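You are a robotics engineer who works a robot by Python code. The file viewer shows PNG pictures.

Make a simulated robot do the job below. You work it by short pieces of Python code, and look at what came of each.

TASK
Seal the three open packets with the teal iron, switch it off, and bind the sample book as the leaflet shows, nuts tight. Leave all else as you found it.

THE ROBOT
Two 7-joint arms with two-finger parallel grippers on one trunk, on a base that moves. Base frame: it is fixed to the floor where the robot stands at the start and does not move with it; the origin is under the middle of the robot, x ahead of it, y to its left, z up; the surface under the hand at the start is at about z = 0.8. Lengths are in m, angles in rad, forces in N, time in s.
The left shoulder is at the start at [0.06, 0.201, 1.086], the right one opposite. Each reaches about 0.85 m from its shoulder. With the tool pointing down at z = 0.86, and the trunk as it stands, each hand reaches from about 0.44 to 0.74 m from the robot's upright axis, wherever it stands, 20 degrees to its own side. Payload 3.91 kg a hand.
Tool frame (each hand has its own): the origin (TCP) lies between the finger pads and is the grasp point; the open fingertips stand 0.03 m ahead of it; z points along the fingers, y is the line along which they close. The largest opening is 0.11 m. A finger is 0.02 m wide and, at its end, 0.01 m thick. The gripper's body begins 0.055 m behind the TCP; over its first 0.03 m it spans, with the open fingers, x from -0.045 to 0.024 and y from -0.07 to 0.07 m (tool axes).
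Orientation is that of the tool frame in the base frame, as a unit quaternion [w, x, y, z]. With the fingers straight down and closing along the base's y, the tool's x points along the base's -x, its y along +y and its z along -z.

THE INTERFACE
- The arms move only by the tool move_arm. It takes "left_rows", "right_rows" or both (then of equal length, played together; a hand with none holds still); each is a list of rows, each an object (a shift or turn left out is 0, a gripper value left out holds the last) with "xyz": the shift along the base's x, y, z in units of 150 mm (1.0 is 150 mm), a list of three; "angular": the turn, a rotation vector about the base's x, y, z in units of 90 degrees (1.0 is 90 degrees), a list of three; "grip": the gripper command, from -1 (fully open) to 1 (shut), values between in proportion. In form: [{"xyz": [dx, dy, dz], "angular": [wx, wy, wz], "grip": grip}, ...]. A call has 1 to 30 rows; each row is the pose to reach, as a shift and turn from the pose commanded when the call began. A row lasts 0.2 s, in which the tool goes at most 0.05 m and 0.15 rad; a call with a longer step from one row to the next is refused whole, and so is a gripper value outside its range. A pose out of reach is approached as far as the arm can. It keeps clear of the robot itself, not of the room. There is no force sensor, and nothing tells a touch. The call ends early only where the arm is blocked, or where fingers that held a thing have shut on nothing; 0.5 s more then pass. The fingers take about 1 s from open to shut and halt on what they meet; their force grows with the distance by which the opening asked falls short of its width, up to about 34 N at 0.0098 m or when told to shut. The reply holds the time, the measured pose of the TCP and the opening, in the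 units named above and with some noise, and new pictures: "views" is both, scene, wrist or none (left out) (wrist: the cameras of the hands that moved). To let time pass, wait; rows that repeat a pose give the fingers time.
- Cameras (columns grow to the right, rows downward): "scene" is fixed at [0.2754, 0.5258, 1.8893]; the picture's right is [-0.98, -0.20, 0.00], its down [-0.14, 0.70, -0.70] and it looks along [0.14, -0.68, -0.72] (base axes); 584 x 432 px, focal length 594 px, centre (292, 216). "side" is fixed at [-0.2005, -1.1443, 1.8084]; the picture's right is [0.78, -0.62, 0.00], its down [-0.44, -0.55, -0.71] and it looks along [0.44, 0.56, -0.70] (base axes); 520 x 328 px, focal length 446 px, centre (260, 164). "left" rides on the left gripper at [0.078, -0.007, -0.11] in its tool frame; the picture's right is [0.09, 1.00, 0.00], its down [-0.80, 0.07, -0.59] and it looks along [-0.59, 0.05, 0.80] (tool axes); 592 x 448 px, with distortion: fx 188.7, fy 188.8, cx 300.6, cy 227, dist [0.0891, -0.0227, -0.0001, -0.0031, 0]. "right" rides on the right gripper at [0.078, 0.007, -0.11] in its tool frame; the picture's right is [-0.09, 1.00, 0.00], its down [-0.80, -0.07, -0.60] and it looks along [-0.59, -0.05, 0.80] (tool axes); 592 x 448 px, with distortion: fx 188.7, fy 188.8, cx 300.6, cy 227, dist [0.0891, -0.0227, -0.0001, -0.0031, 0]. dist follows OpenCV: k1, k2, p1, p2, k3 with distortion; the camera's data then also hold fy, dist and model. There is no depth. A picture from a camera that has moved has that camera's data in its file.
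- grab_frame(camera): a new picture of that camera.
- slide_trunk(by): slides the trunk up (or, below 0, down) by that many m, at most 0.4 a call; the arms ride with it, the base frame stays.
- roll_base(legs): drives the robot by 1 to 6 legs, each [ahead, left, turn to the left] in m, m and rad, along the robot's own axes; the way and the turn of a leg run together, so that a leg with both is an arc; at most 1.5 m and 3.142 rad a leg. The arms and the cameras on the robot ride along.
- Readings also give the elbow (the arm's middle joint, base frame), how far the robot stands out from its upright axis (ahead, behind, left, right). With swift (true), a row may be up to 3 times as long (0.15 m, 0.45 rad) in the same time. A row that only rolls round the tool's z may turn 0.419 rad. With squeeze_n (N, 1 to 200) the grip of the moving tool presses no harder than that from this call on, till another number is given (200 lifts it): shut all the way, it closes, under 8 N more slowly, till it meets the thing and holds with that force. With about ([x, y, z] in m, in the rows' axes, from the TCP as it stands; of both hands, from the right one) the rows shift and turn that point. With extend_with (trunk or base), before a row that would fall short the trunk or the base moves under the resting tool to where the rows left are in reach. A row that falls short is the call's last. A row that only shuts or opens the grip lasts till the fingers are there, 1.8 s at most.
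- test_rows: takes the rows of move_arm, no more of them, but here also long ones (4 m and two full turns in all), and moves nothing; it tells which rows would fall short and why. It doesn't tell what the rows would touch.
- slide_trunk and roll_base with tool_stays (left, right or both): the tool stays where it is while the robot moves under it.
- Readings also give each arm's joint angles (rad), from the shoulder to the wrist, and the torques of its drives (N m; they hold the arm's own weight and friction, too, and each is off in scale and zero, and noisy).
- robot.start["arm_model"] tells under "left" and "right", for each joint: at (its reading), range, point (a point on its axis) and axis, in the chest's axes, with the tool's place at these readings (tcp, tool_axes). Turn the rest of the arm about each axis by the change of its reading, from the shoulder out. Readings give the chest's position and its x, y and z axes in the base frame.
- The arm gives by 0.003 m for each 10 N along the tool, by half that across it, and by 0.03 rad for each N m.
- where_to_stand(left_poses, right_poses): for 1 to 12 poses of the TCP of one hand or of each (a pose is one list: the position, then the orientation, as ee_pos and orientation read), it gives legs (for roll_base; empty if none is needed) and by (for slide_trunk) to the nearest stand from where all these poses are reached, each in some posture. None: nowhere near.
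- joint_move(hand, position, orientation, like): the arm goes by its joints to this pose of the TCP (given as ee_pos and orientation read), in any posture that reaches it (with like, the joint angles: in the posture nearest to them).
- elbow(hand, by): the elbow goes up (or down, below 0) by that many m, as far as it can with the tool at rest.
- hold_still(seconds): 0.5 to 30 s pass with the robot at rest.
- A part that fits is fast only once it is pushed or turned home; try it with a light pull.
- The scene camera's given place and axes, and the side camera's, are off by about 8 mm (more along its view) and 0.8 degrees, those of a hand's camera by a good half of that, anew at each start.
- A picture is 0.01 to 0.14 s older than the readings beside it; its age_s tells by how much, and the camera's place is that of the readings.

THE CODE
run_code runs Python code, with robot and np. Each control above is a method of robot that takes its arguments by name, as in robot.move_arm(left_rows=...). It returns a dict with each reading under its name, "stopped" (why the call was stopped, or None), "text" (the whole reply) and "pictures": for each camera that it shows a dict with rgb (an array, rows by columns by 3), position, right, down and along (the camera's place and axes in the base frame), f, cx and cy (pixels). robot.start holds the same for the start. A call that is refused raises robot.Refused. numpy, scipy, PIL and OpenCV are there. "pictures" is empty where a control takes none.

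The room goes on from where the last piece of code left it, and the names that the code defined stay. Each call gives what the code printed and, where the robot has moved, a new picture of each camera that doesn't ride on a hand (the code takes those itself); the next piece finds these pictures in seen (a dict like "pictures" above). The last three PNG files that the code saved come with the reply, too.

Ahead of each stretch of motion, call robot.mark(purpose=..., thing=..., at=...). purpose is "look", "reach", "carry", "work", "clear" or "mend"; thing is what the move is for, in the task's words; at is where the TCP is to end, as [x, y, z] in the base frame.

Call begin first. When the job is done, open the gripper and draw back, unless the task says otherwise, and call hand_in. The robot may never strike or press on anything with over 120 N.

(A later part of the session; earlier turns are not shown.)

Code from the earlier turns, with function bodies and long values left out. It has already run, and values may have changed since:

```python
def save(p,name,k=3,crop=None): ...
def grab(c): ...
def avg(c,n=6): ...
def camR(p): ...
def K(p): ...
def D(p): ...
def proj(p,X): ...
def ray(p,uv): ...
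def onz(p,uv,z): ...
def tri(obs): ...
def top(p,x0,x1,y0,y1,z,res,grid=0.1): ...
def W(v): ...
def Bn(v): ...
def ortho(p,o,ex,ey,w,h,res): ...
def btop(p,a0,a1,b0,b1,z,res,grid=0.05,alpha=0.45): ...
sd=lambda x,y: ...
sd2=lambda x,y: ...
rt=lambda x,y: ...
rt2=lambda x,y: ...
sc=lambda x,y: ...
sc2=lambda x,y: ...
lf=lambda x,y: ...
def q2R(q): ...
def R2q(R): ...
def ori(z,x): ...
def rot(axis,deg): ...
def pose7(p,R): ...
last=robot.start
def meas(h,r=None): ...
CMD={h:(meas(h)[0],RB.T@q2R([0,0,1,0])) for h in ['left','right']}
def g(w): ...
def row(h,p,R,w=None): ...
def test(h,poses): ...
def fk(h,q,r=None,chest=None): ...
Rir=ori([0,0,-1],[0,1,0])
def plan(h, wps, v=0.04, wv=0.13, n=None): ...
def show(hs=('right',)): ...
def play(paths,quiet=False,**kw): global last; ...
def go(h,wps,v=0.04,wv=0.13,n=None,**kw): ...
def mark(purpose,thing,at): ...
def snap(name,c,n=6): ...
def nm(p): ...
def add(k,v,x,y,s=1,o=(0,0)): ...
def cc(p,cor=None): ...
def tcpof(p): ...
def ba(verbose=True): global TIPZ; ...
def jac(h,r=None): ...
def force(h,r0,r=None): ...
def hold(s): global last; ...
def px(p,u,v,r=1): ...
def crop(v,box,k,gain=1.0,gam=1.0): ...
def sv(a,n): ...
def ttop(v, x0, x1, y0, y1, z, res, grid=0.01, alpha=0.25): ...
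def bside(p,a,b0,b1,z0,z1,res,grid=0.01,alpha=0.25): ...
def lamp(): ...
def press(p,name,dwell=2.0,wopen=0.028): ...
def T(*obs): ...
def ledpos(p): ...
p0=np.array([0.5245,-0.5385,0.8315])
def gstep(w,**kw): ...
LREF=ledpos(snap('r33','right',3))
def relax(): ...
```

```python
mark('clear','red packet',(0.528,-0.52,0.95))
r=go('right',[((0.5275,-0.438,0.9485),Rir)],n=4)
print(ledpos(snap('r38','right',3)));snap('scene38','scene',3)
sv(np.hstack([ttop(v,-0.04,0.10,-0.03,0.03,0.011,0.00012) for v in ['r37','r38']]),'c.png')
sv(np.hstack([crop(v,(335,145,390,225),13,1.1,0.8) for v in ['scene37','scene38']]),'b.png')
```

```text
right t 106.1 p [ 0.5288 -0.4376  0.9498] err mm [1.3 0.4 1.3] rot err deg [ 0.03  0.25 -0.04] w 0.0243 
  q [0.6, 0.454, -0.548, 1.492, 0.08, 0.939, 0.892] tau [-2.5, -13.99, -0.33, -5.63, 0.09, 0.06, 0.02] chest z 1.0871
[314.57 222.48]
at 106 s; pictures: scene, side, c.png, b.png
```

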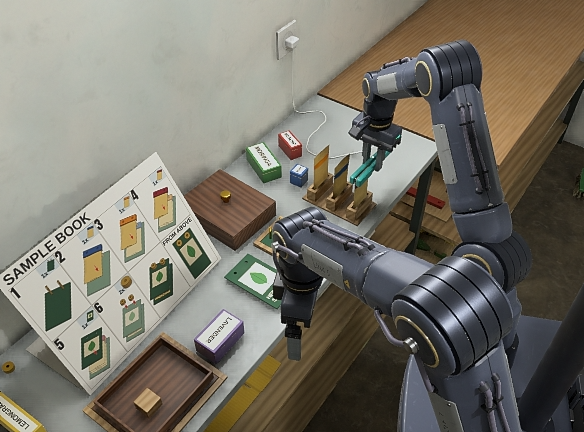

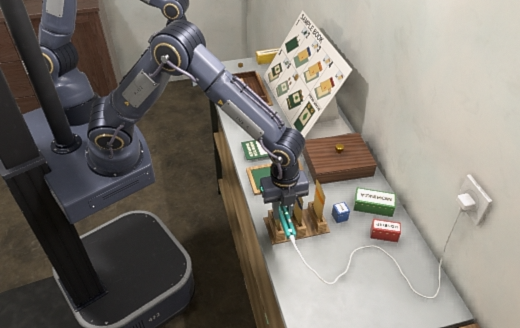

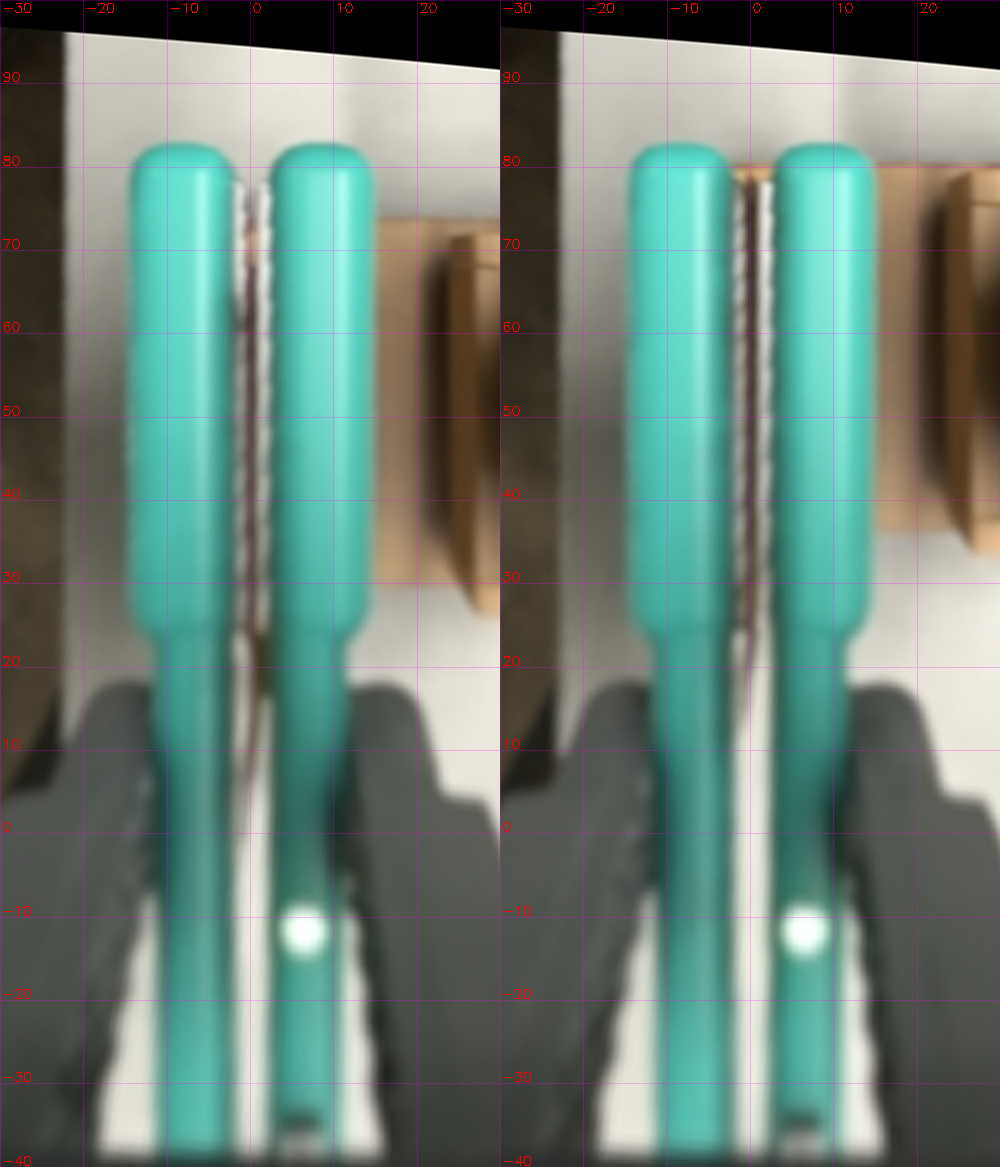

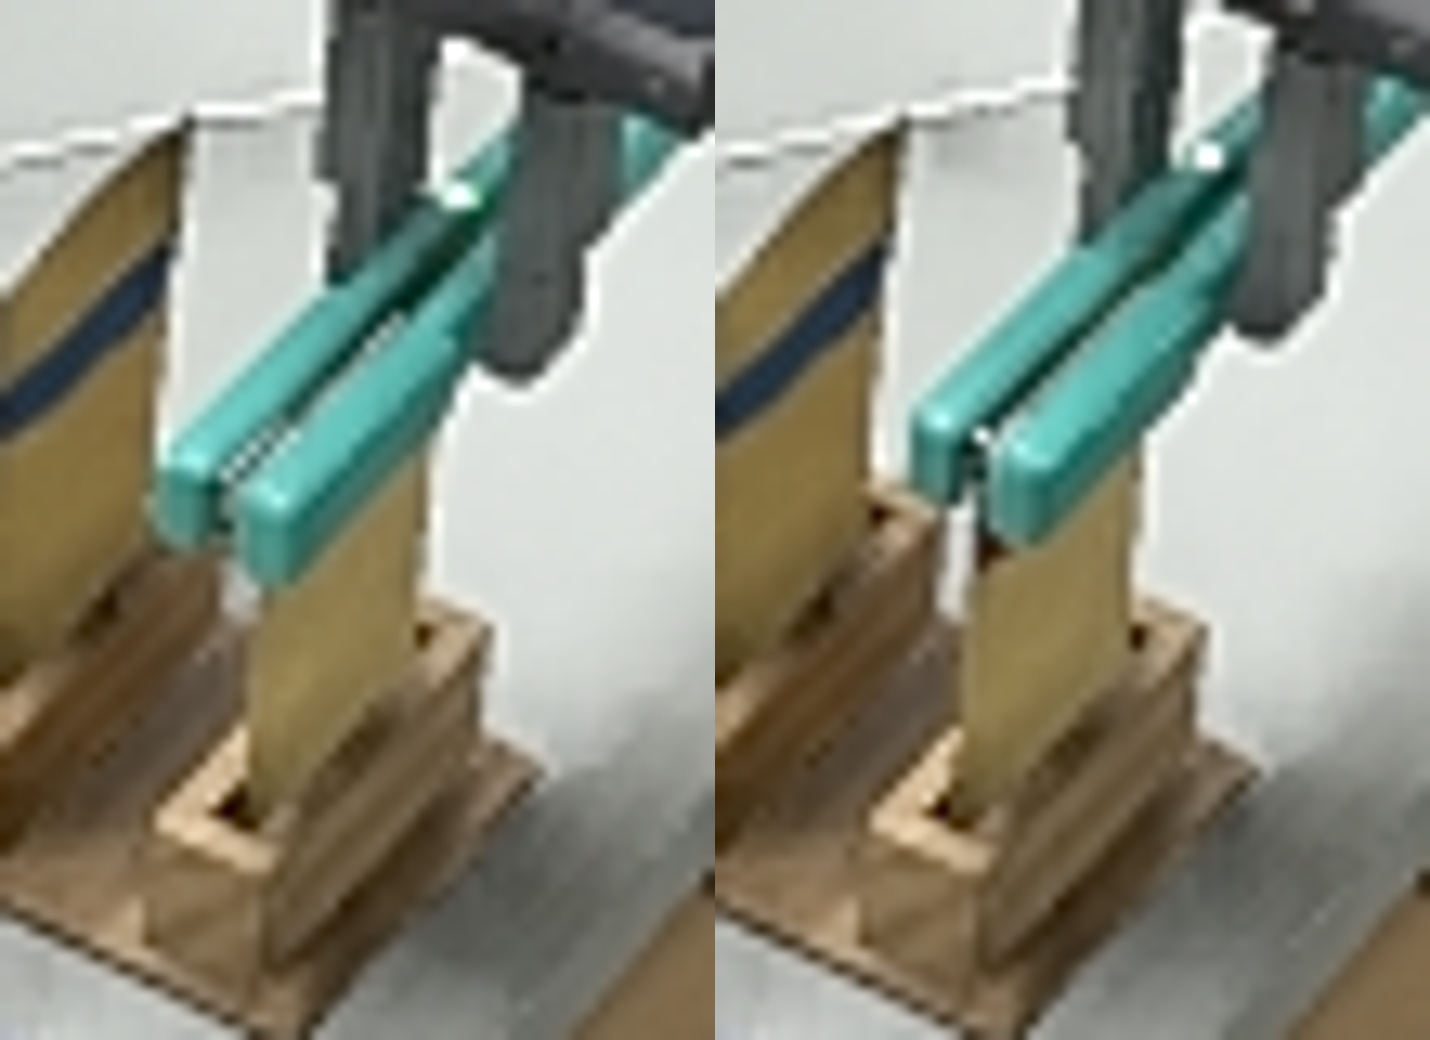

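```python
r=go('right',[((0.5272,-0.472,0.9485),Rir)],n=3)
print(ledpos(snap('r39','right',6)))
mark('carry','teal iron',(0.585,-0.538,0.834))
r=go('right',[((0.528,-0.518,0.948),Rir),((0.555,-0.538,0.91),Rir),((0.583,-0.539,0.85),Rir),((0.584,-0.539,0.836),Rir)],v=0.016)
print(ledpos(snap('r40','right',3)));snap('scene40','scene',10);snap('side40','side',10)
sv(np.hstack([crop(v,(265,0,325,100),10,1.2,0.7) for v in ['p1','r39']]),'a.png')
sv(np.hstack([crop(v,(345,155,380,215),13,1.1,0.8) for v in ['scene1','scene19','scene40']]),'b.png')
```

```text
right t 107.2 p [ 0.5301 -0.4703  0.9503] err mm [2.9 1.7 1.8] rot err deg [ 0.03  0.25 -0.04] w 0.0243 
  q [0.686, 0.487, -0.538, 1.405, 0.117, 0.984, 0.815] tau [-2.25, -14.79, -0.82, -5.84, 0.11, 0.09, 0.03] chest z 1.0871
[314.56 222.49]
right t 109.9 p [ 0.5835 -0.5391  0.8365] err mm [-0.5 -0.1  0.5] rot err deg [ 0.03  0.25 -0.04] w 0.0243 
  q [0.918, 0.902, -0.457, 0.948, 0.255, 1.019, 0.742] tau [-3.17, -20.55, -1.17, -5.62, 0.08, -0.08, 0.04] chest z 1.0861
[314.6 222.5]
at 110 s; pictures: scene, side, a.png, b.png
```

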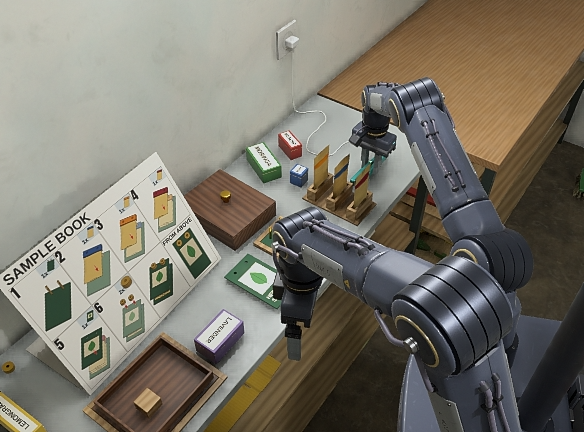

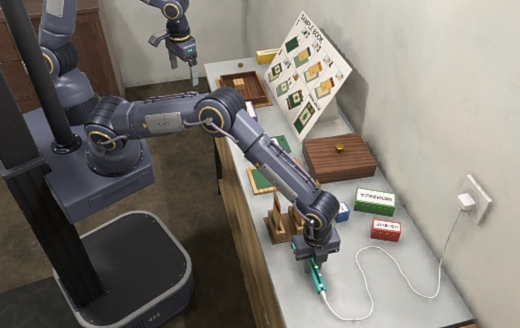

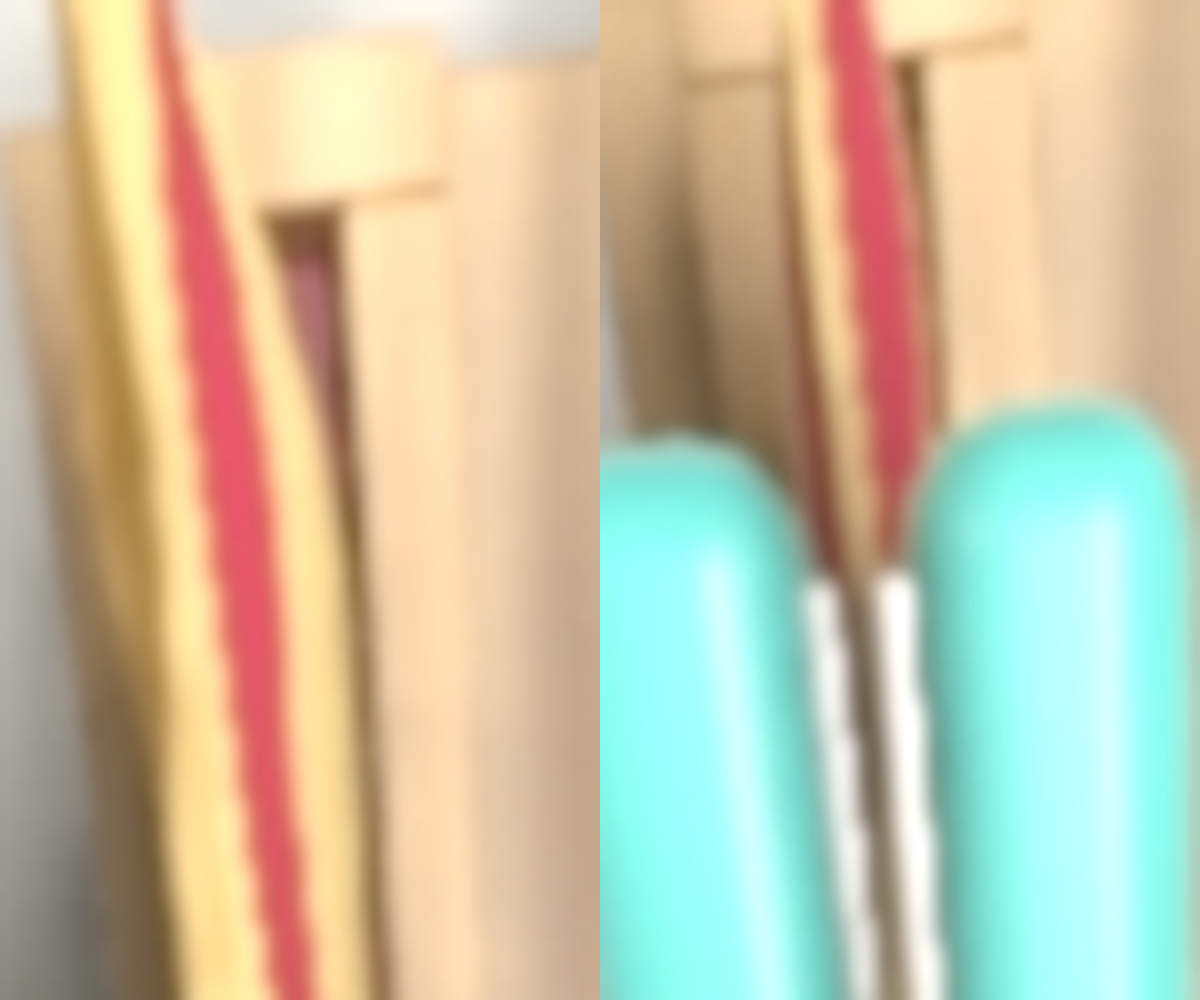

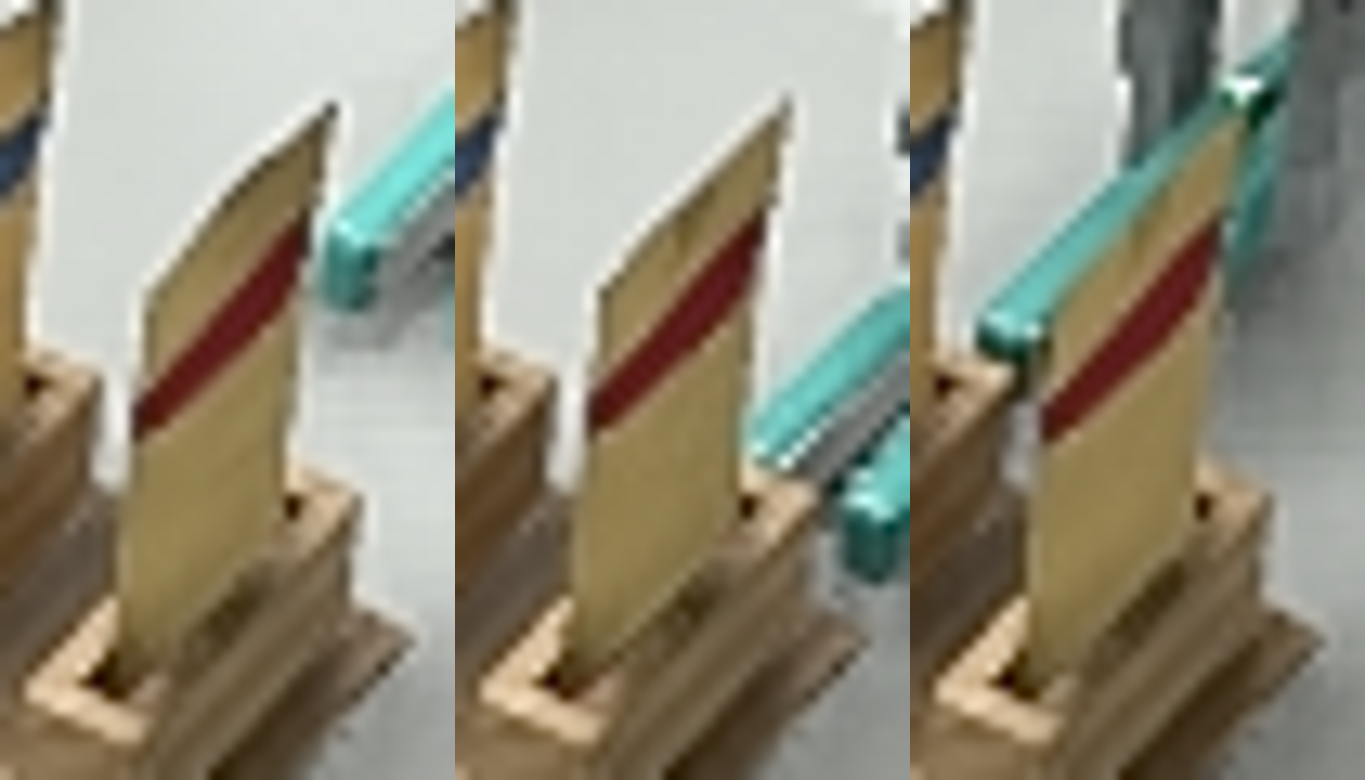

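```python
gstep(0.015,squeeze_n=200)
def rest_open(p):
    p=np.array(p);r=play({'right':[(p,Rir,0.015),(p,Rir,0.015),(p,Rir,0.0272)]},squeeze_n=200);l=ledpos(avg('right',2));print(l);return l
l=rest_open((0.584,-0.539,0.8315))
snap('r41','right',3)
if abs(l[1]-222.4)<1 and last['right_gripper_width']<0.029:
    mark('carry','teal iron',(0.589,-0.515,0.95))
    r=go('right',[((0.584,-0.538,0.85),Rir),((0.587,-0.530,0.935),Rir),((0.589,-0.516,0.9485),Rir)],v=0.015)
    print(ledpos(snap('r42','right')),tcpof('r42')[0]);snap('scene42','scene',10)
    sv(np.hstack([ttop(v,-0.04,0.10,-0.03,0.03,0.011,0.00012) for v in ['r41','r42']]),'c.png')
    sv(np.hstack([crop(v,(345,155,380,215),13,1.1,0.8) for v in ['scene1','scene19','scene42']]),'b.png')
```

```text
t 110.6 ask 0.0150 w 0.0228 [314.04 222.6 ]
right t 111.7 p [ 0.5828 -0.5392  0.8331] err mm [-1.2 -0.2  1.6] rot err deg [-0.25  0.03 -0.04] w 0.0277 
  q [0.916, 0.909, -0.459, 0.949, 0.255, 1.007, 0.744] tau [-2.83, -19.56, -1.24, -5.52, 0.03, 0.0, 0.06] chest z 1.0861
[315.71 221.14]
at 112 s; pictures: scene, side
```

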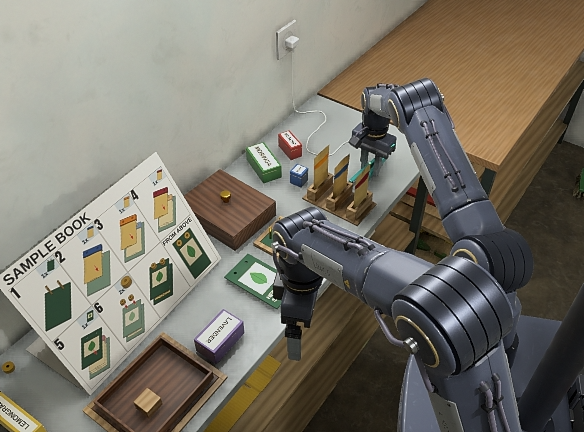

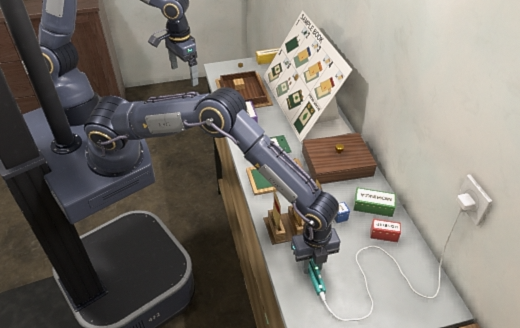

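```python
mark('carry','teal iron',(0.589,-0.515,0.951))
r=go('right',[((0.584,-0.538,0.85),Rir),((0.587,-0.530,0.935),Rir),((0.589,-0.515,0.950),Rir)],v=0.015)
print(ledpos(snap('r42','right')),tcpof('r42')[0]);snap('scene42','scene',10)
sv(np.hstack([ttop(v,-0.04,0.10,-0.03,0.03,0.013,0.00012) for v in ['r41','r42']]),'c.png')
sv(np.hstack([crop(v,(345,155,380,215),13,1.1,0.8) for v in ['scene1','scene19','scene42']]),'b.png')
sv(crop('r42',(130,0,450,120),4.5,1.1,0.8),'a.png')
```

```text
right t 113.9 p [ 0.5894 -0.5143  0.949 ] err mm [ 0.4  0.7 -1. ] rot err deg [-0.25  0.03 -0.04] w 0.0277 
  q [0.791, 0.693, -0.508, 1.005, 0.185, 1.175, 0.81] tau [-2.56, -18.09, -1.22, -6.86, 0.07, 0.01, 0.06] chest z 1.0861
[315.78 221.12] [ 0.5891 -0.5143  0.9504]
at 114 s; pictures: scene, side, c.png, b.png, a.png
```

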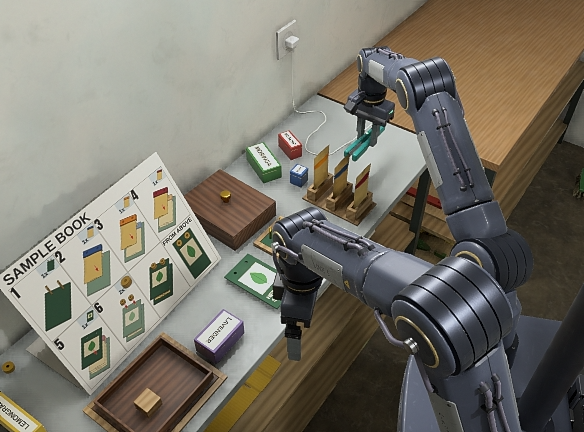

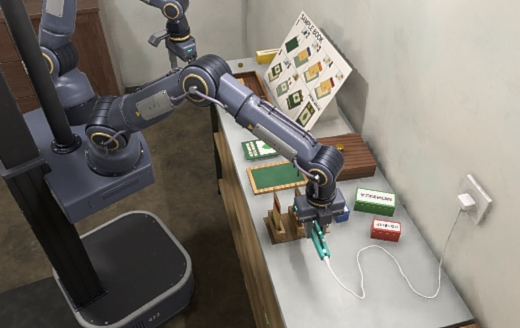

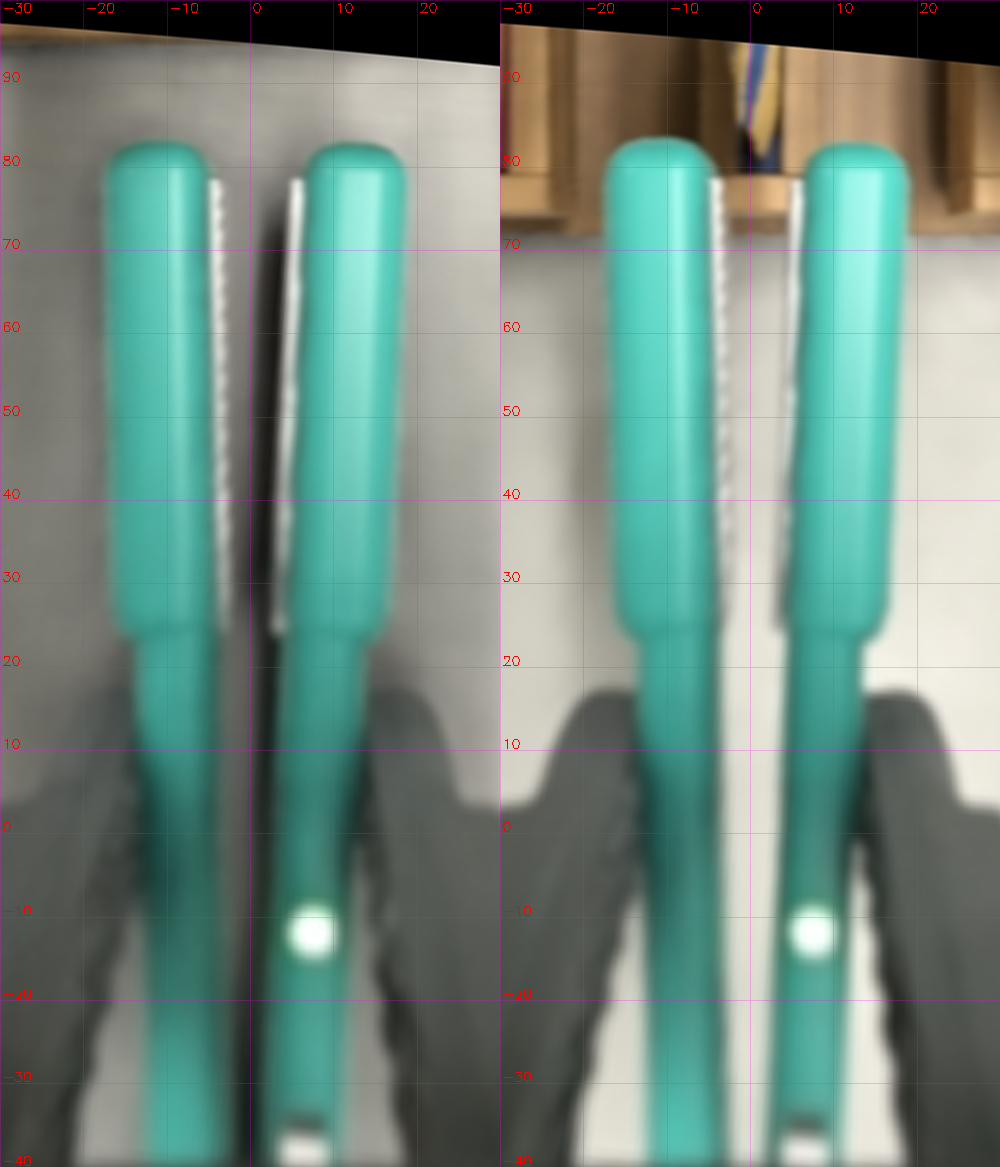

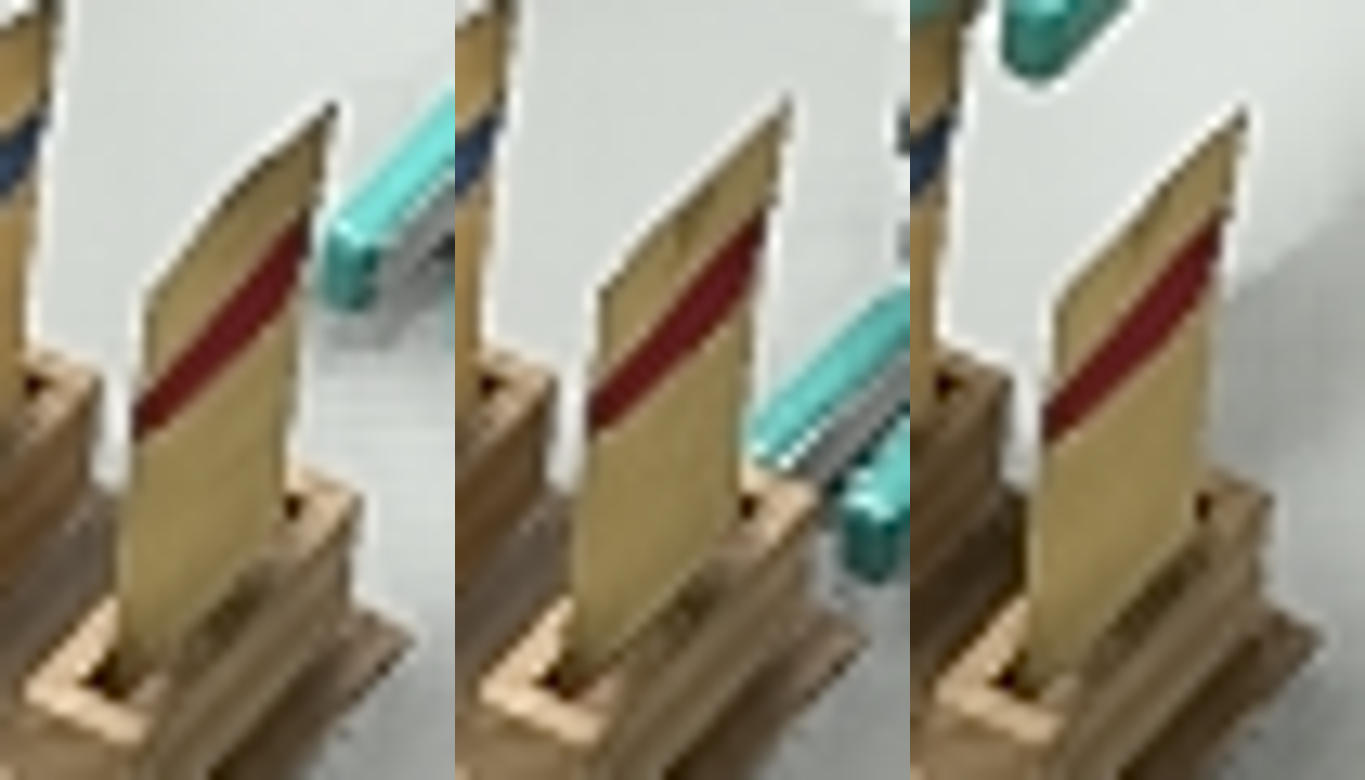

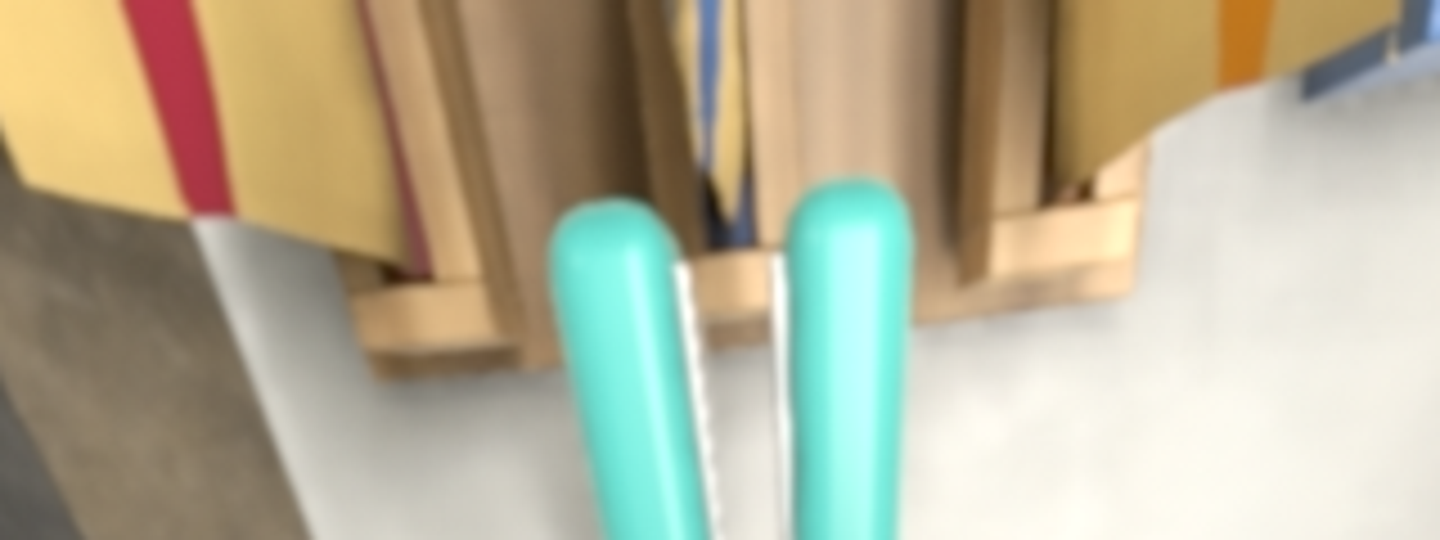

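```python
mark('work','blue packet (seal it)',(0.589,-0.421,0.951))
r=go('right',[((0.5878,-0.497,0.951),Rir),((0.5882,-0.420,0.951),Rir)],v=0.016)
print(ledpos(snap('r43','right',8)),tcpof('r43')[0])
sv(np.hstack([ttop(v,-0.04,0.10,-0.03,0.03,0.013,0.00012) for v in ['r43']]),'c.png')
sv(crop('r43',(130,0,470,240),4.5,1.0,1.0),'a.png')
sv(bside(cc('r43'),0.529,-0.44,-0.345,0.83,0.95,0.00012,0.01,0.1),'b.png')
```

```text
right t 115.5 p [ 0.5887 -0.42    0.9517] err mm [0.5 0.  0.7] rot err deg [-0.35  0.09 -0.14] w 0.0277 
  q [0.543, 0.571, -0.55, 1.307, 0.103, 1.028, 0.983] tau [-2.67, -15.26, -0.85, -6.23, 0.06, 0.06, 0.05] chest z 1.0858
[315.79 221.11] [ 0.5876 -0.4199  0.9514]
at 116 s; pictures: scene, side, c.png, a.png, b.png
```

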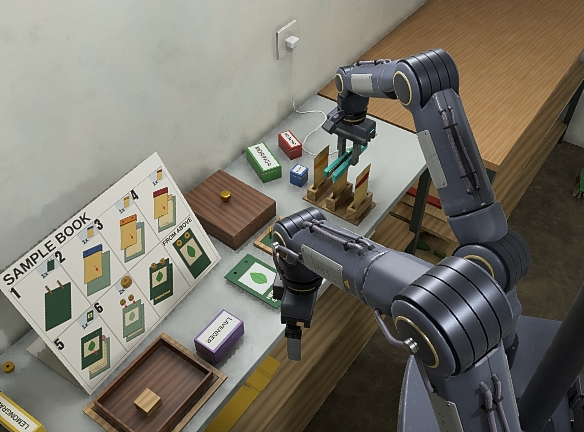

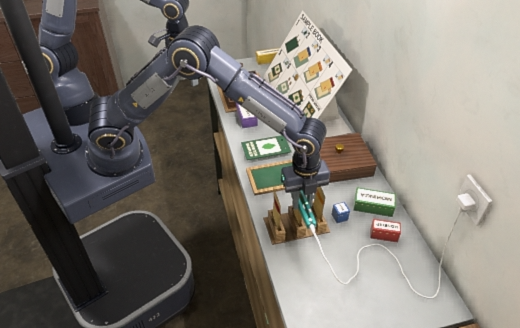

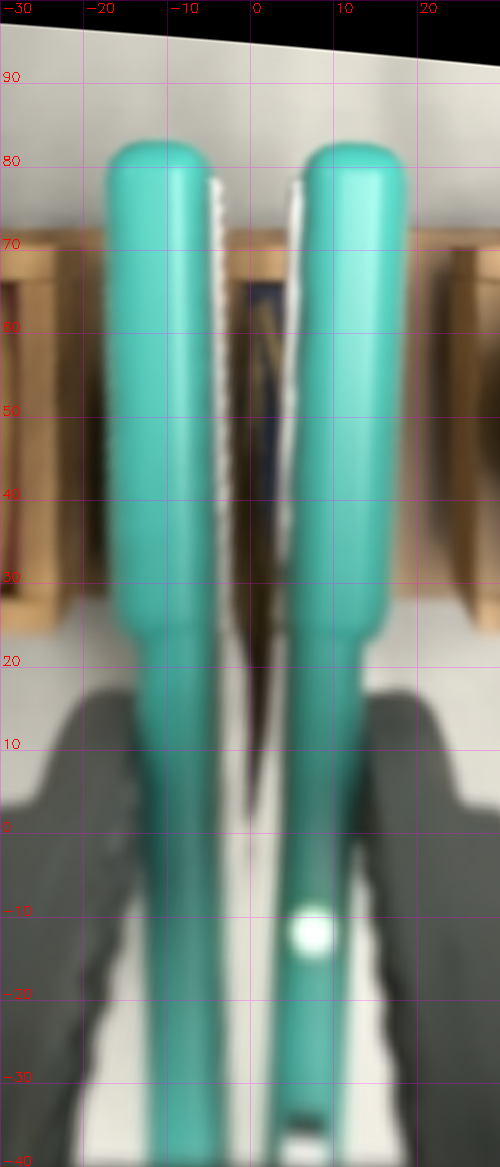

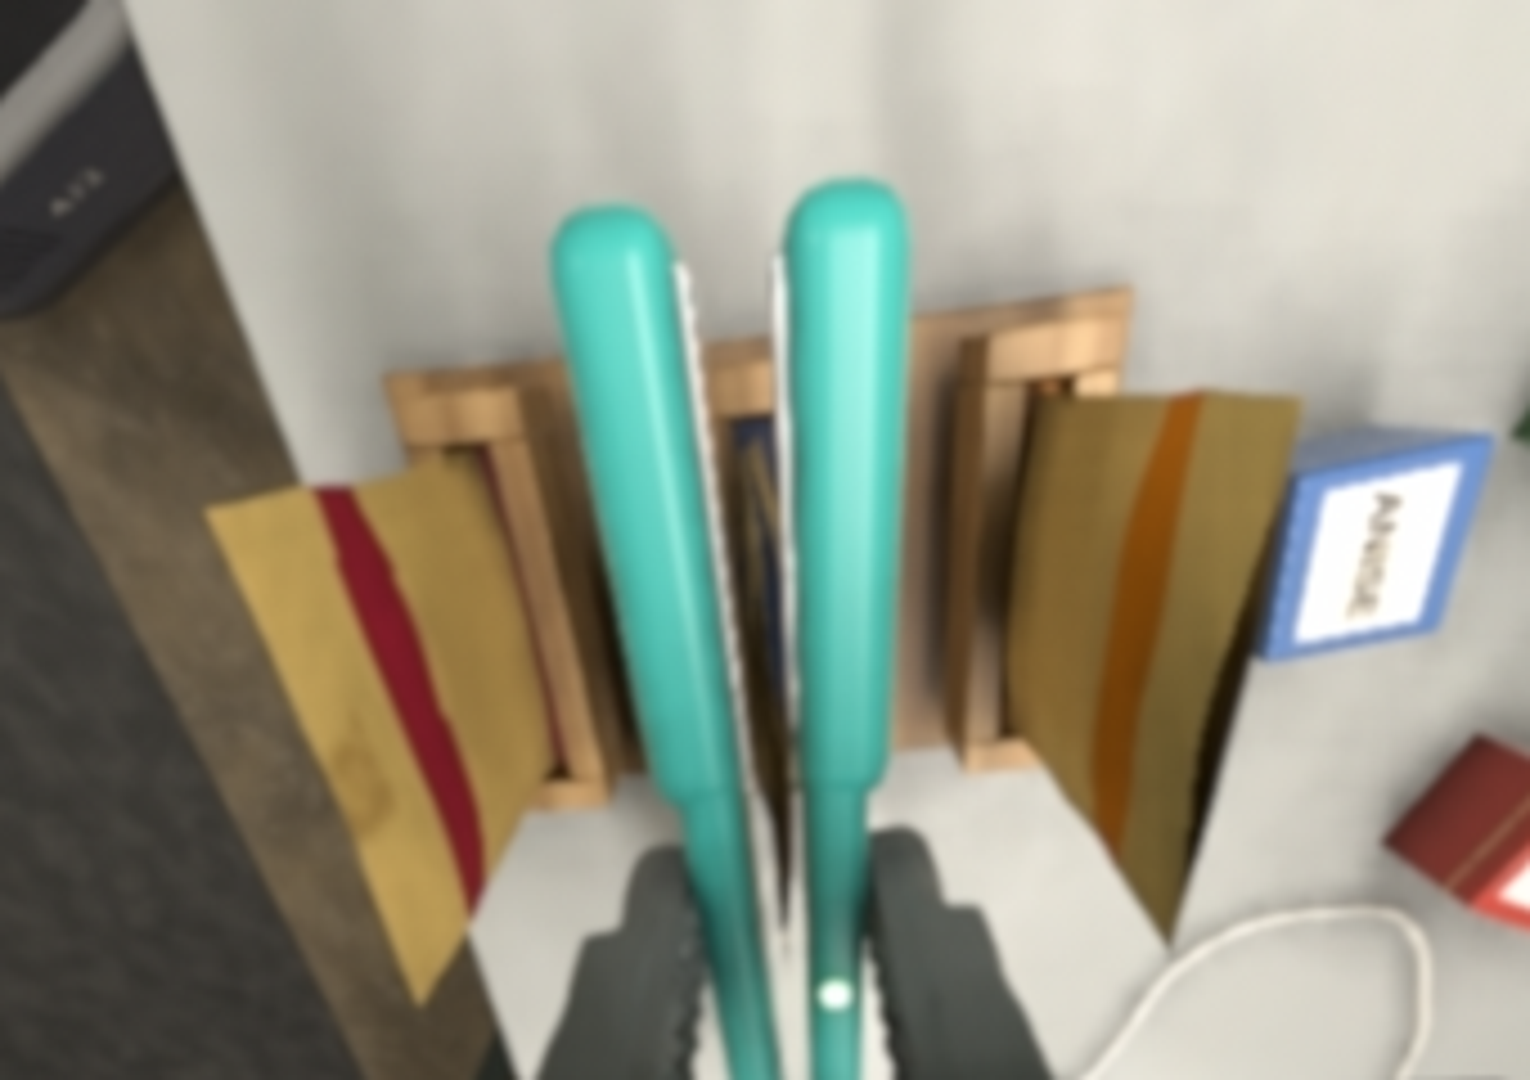

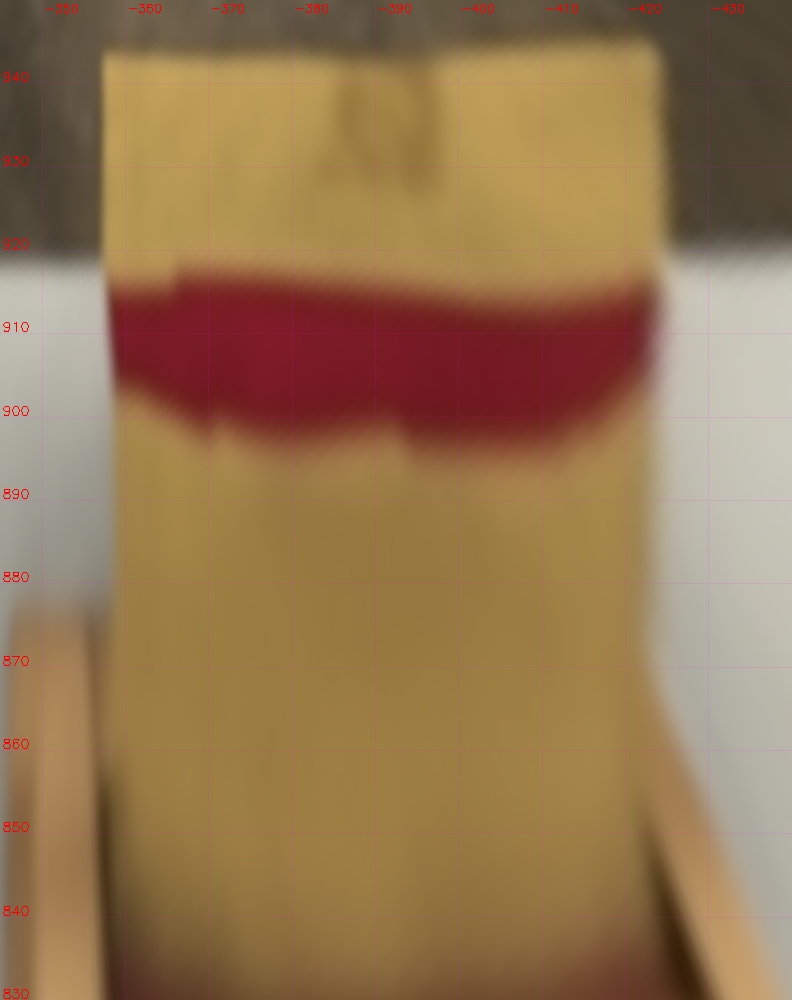

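```python
gstep(0.015,squeeze_n=200);snap('q0','right',3)
for i in range(3): hold(0.5);snap('q%d'%(i+1),'right',3);print(last['time'])
relax();snap('q4','right',3)
b1=np.mean([meas('right')[0][1],tcpof('q4')[0][1],tcpof('q0')[0][1]])
r=go('right',[((0.5875,-0.4712,0.9505),Rir)],n=4)
print(ledpos(snap('r44','right',6)),tcpof('r44')[0],'shift',b1-(meas('right')[0][1]+tcpof('r44')[0][1])/2);snap('scene44','scene')
sv(np.hstack([ttop(v,-0.01,0.096,-0.012,0.012,0.013,0.0001,alpha=0.05) for v in ['q0','q1','q2','q3','q4','r44']]),'c.png')
sv(np.hstack([crop(v,(265,0,325,100),10,1.2,0.7) for v in ['r39','r44']]),'a.png')
```

```text
t 116.6 ask 0.0150 w 0.0234 [314.15 221.31]
117.1
117.6
118.1
 t 118.8 ask 0.0150 w 0.0239 [314.15 221.31]
 t 119.5 ask 0.0150 w 0.0241 [314.25 221.31]
right t 120.9 p [ 0.5869 -0.4698  0.9503] err mm [-0.6  1.4 -0.2] rot err deg [-0.1   0.06 -0.04] w 0.0243 
  q [0.675, 0.621, -0.529, 1.168, 0.15, 1.1, 0.878] tau [-3.44, -17.43, -1.26, -5.91, -0.05, -0.01, 0.11] chest z 1.0858
[314.25 221.24] [ 0.5869 -0.4698  0.9524] shift 0.05025107189197142
at 121 s; pictures: scene, side, c.png, a.png
```

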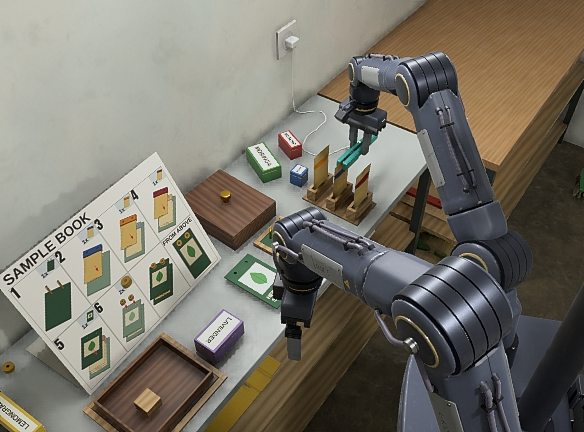

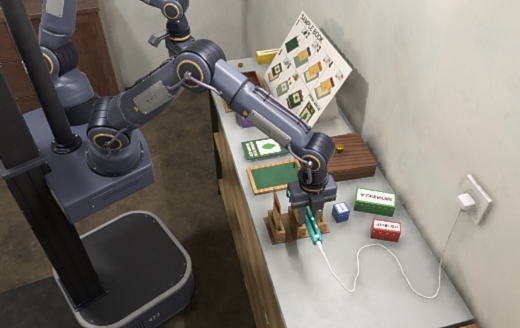

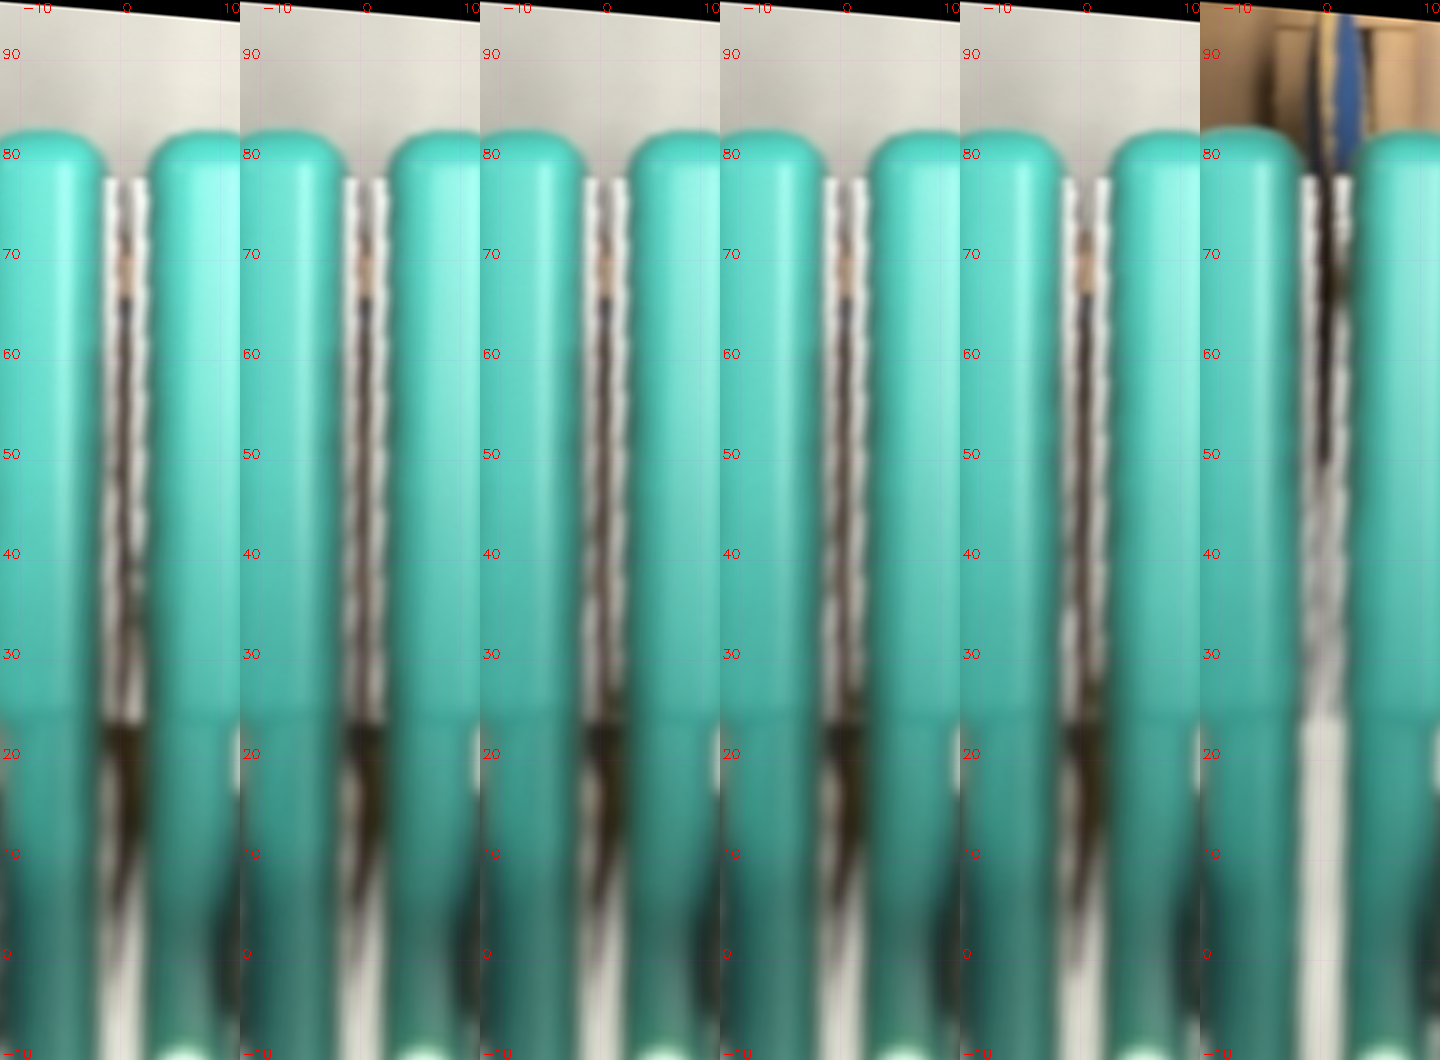

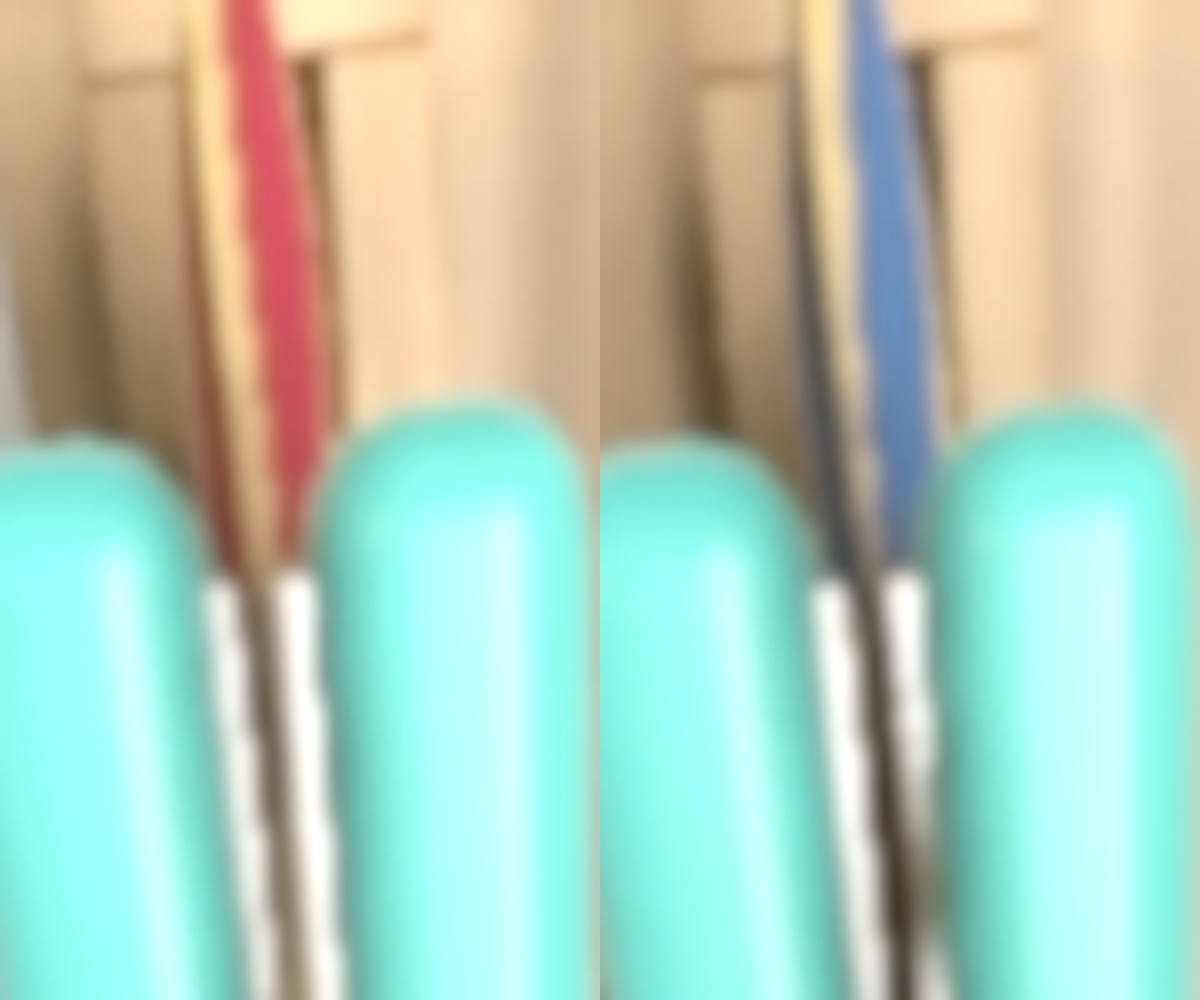

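```python
gstep(0.015,squeeze_n=200);hold(1.4);l=relax();snap('q5','right',3)
assert l[1]>220
mark('carry','teal iron',(0.61,-0.538,0.833))
r=go('right',[((0.588,-0.518,0.950),Rir),((0.595,-0.538,0.91),Rir),((0.608,-0.539,0.85),Rir),((0.609,-0.539,0.8325),Rir)],v=0.015)
print(ledpos(avg('right',2)))
p=np.array((0.609,-0.539,0.831));r=play({'right':[(p,Rir,0.015),(p,Rir,0.0272)]},squeeze_n=200);l=ledpos(snap('r45','right',3));print(l)
snap('scene45','scene',8)
sv(np.hstack([crop(v,(325,145,360,205),13,1.1,0.8) for v in ['scene1','scene45']]),'b.png')
if abs(l[1]-221.6)<1.3 and last['right_gripper_width']<0.029:
    mark('carry','teal iron',(0.65,-0.515,0.951))
    r=go('right',[((0.610,-0.538,0.85),Rir),((0.64,-0.530,0.935),Rir),((0.649,-0.515,0.951),Rir)],v=0.015)
    print(ledpos(snap('r46','right')),tcpof('r46')[0])
    sv(np.hstack([ttop(v,-0.04,0.10,-0.03,0.03,0.013,0.00012) for v in ['r45','r46']]),'c.png')
```

```text
t 121.5 ask 0.0150 w 0.0234 [314.11 221.31]
 t 123.9 ask 0.0150 w 0.024 [314.25 221.24]
 t 124.6 ask 0.0150 w 0.024 [314.24 221.26]
right t 127.4 p [ 0.6078 -0.5416  0.8338] err mm [-1.2 -2.6  1.3] rot err deg [-0.1   0.06 -0.04] w 0.024 
  q [0.923, 0.976, -0.456, 0.801, 0.255, 1.087, 0.782] tau [-2.74, -19.91, -1.0, -5.97, 0.12, -0.07, 0.04] chest z 1.0848
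[314.19 221.49]
right t 128.0 p [ 0.6086 -0.5401  0.8319] err mm [-0.4 -1.1  0.9] rot err deg [-0.1   0.06 -0.04] w 0.0282 
  q [0.922, 0.977, -0.454, 0.803, 0.255, 1.086, 0.784] tau [-3.08, -17.89, -0.85, -5.19, 0.09, 0.02, 0.08] chest z 1.0849
[316.16 221.36]
right t 130.2 p [ 0.6524 -0.5172  0.9525] err mm [ 3.4 -2.2  1.5] rot err deg [-0.13  0.22  0.02] w 0.0281 
  q [0.834, 0.885, -0.482, 0.602, 0.213, 1.386, 0.894] tau [-2.87, -20.24, -0.98, -6.93, 0.02, 0.07, 0.07] chest z 1.0848
[316.15 221.4 ] [ 0.6513 -0.5159  0.9534]
at 130 s; pictures: scene, side, b.png, c.png
```

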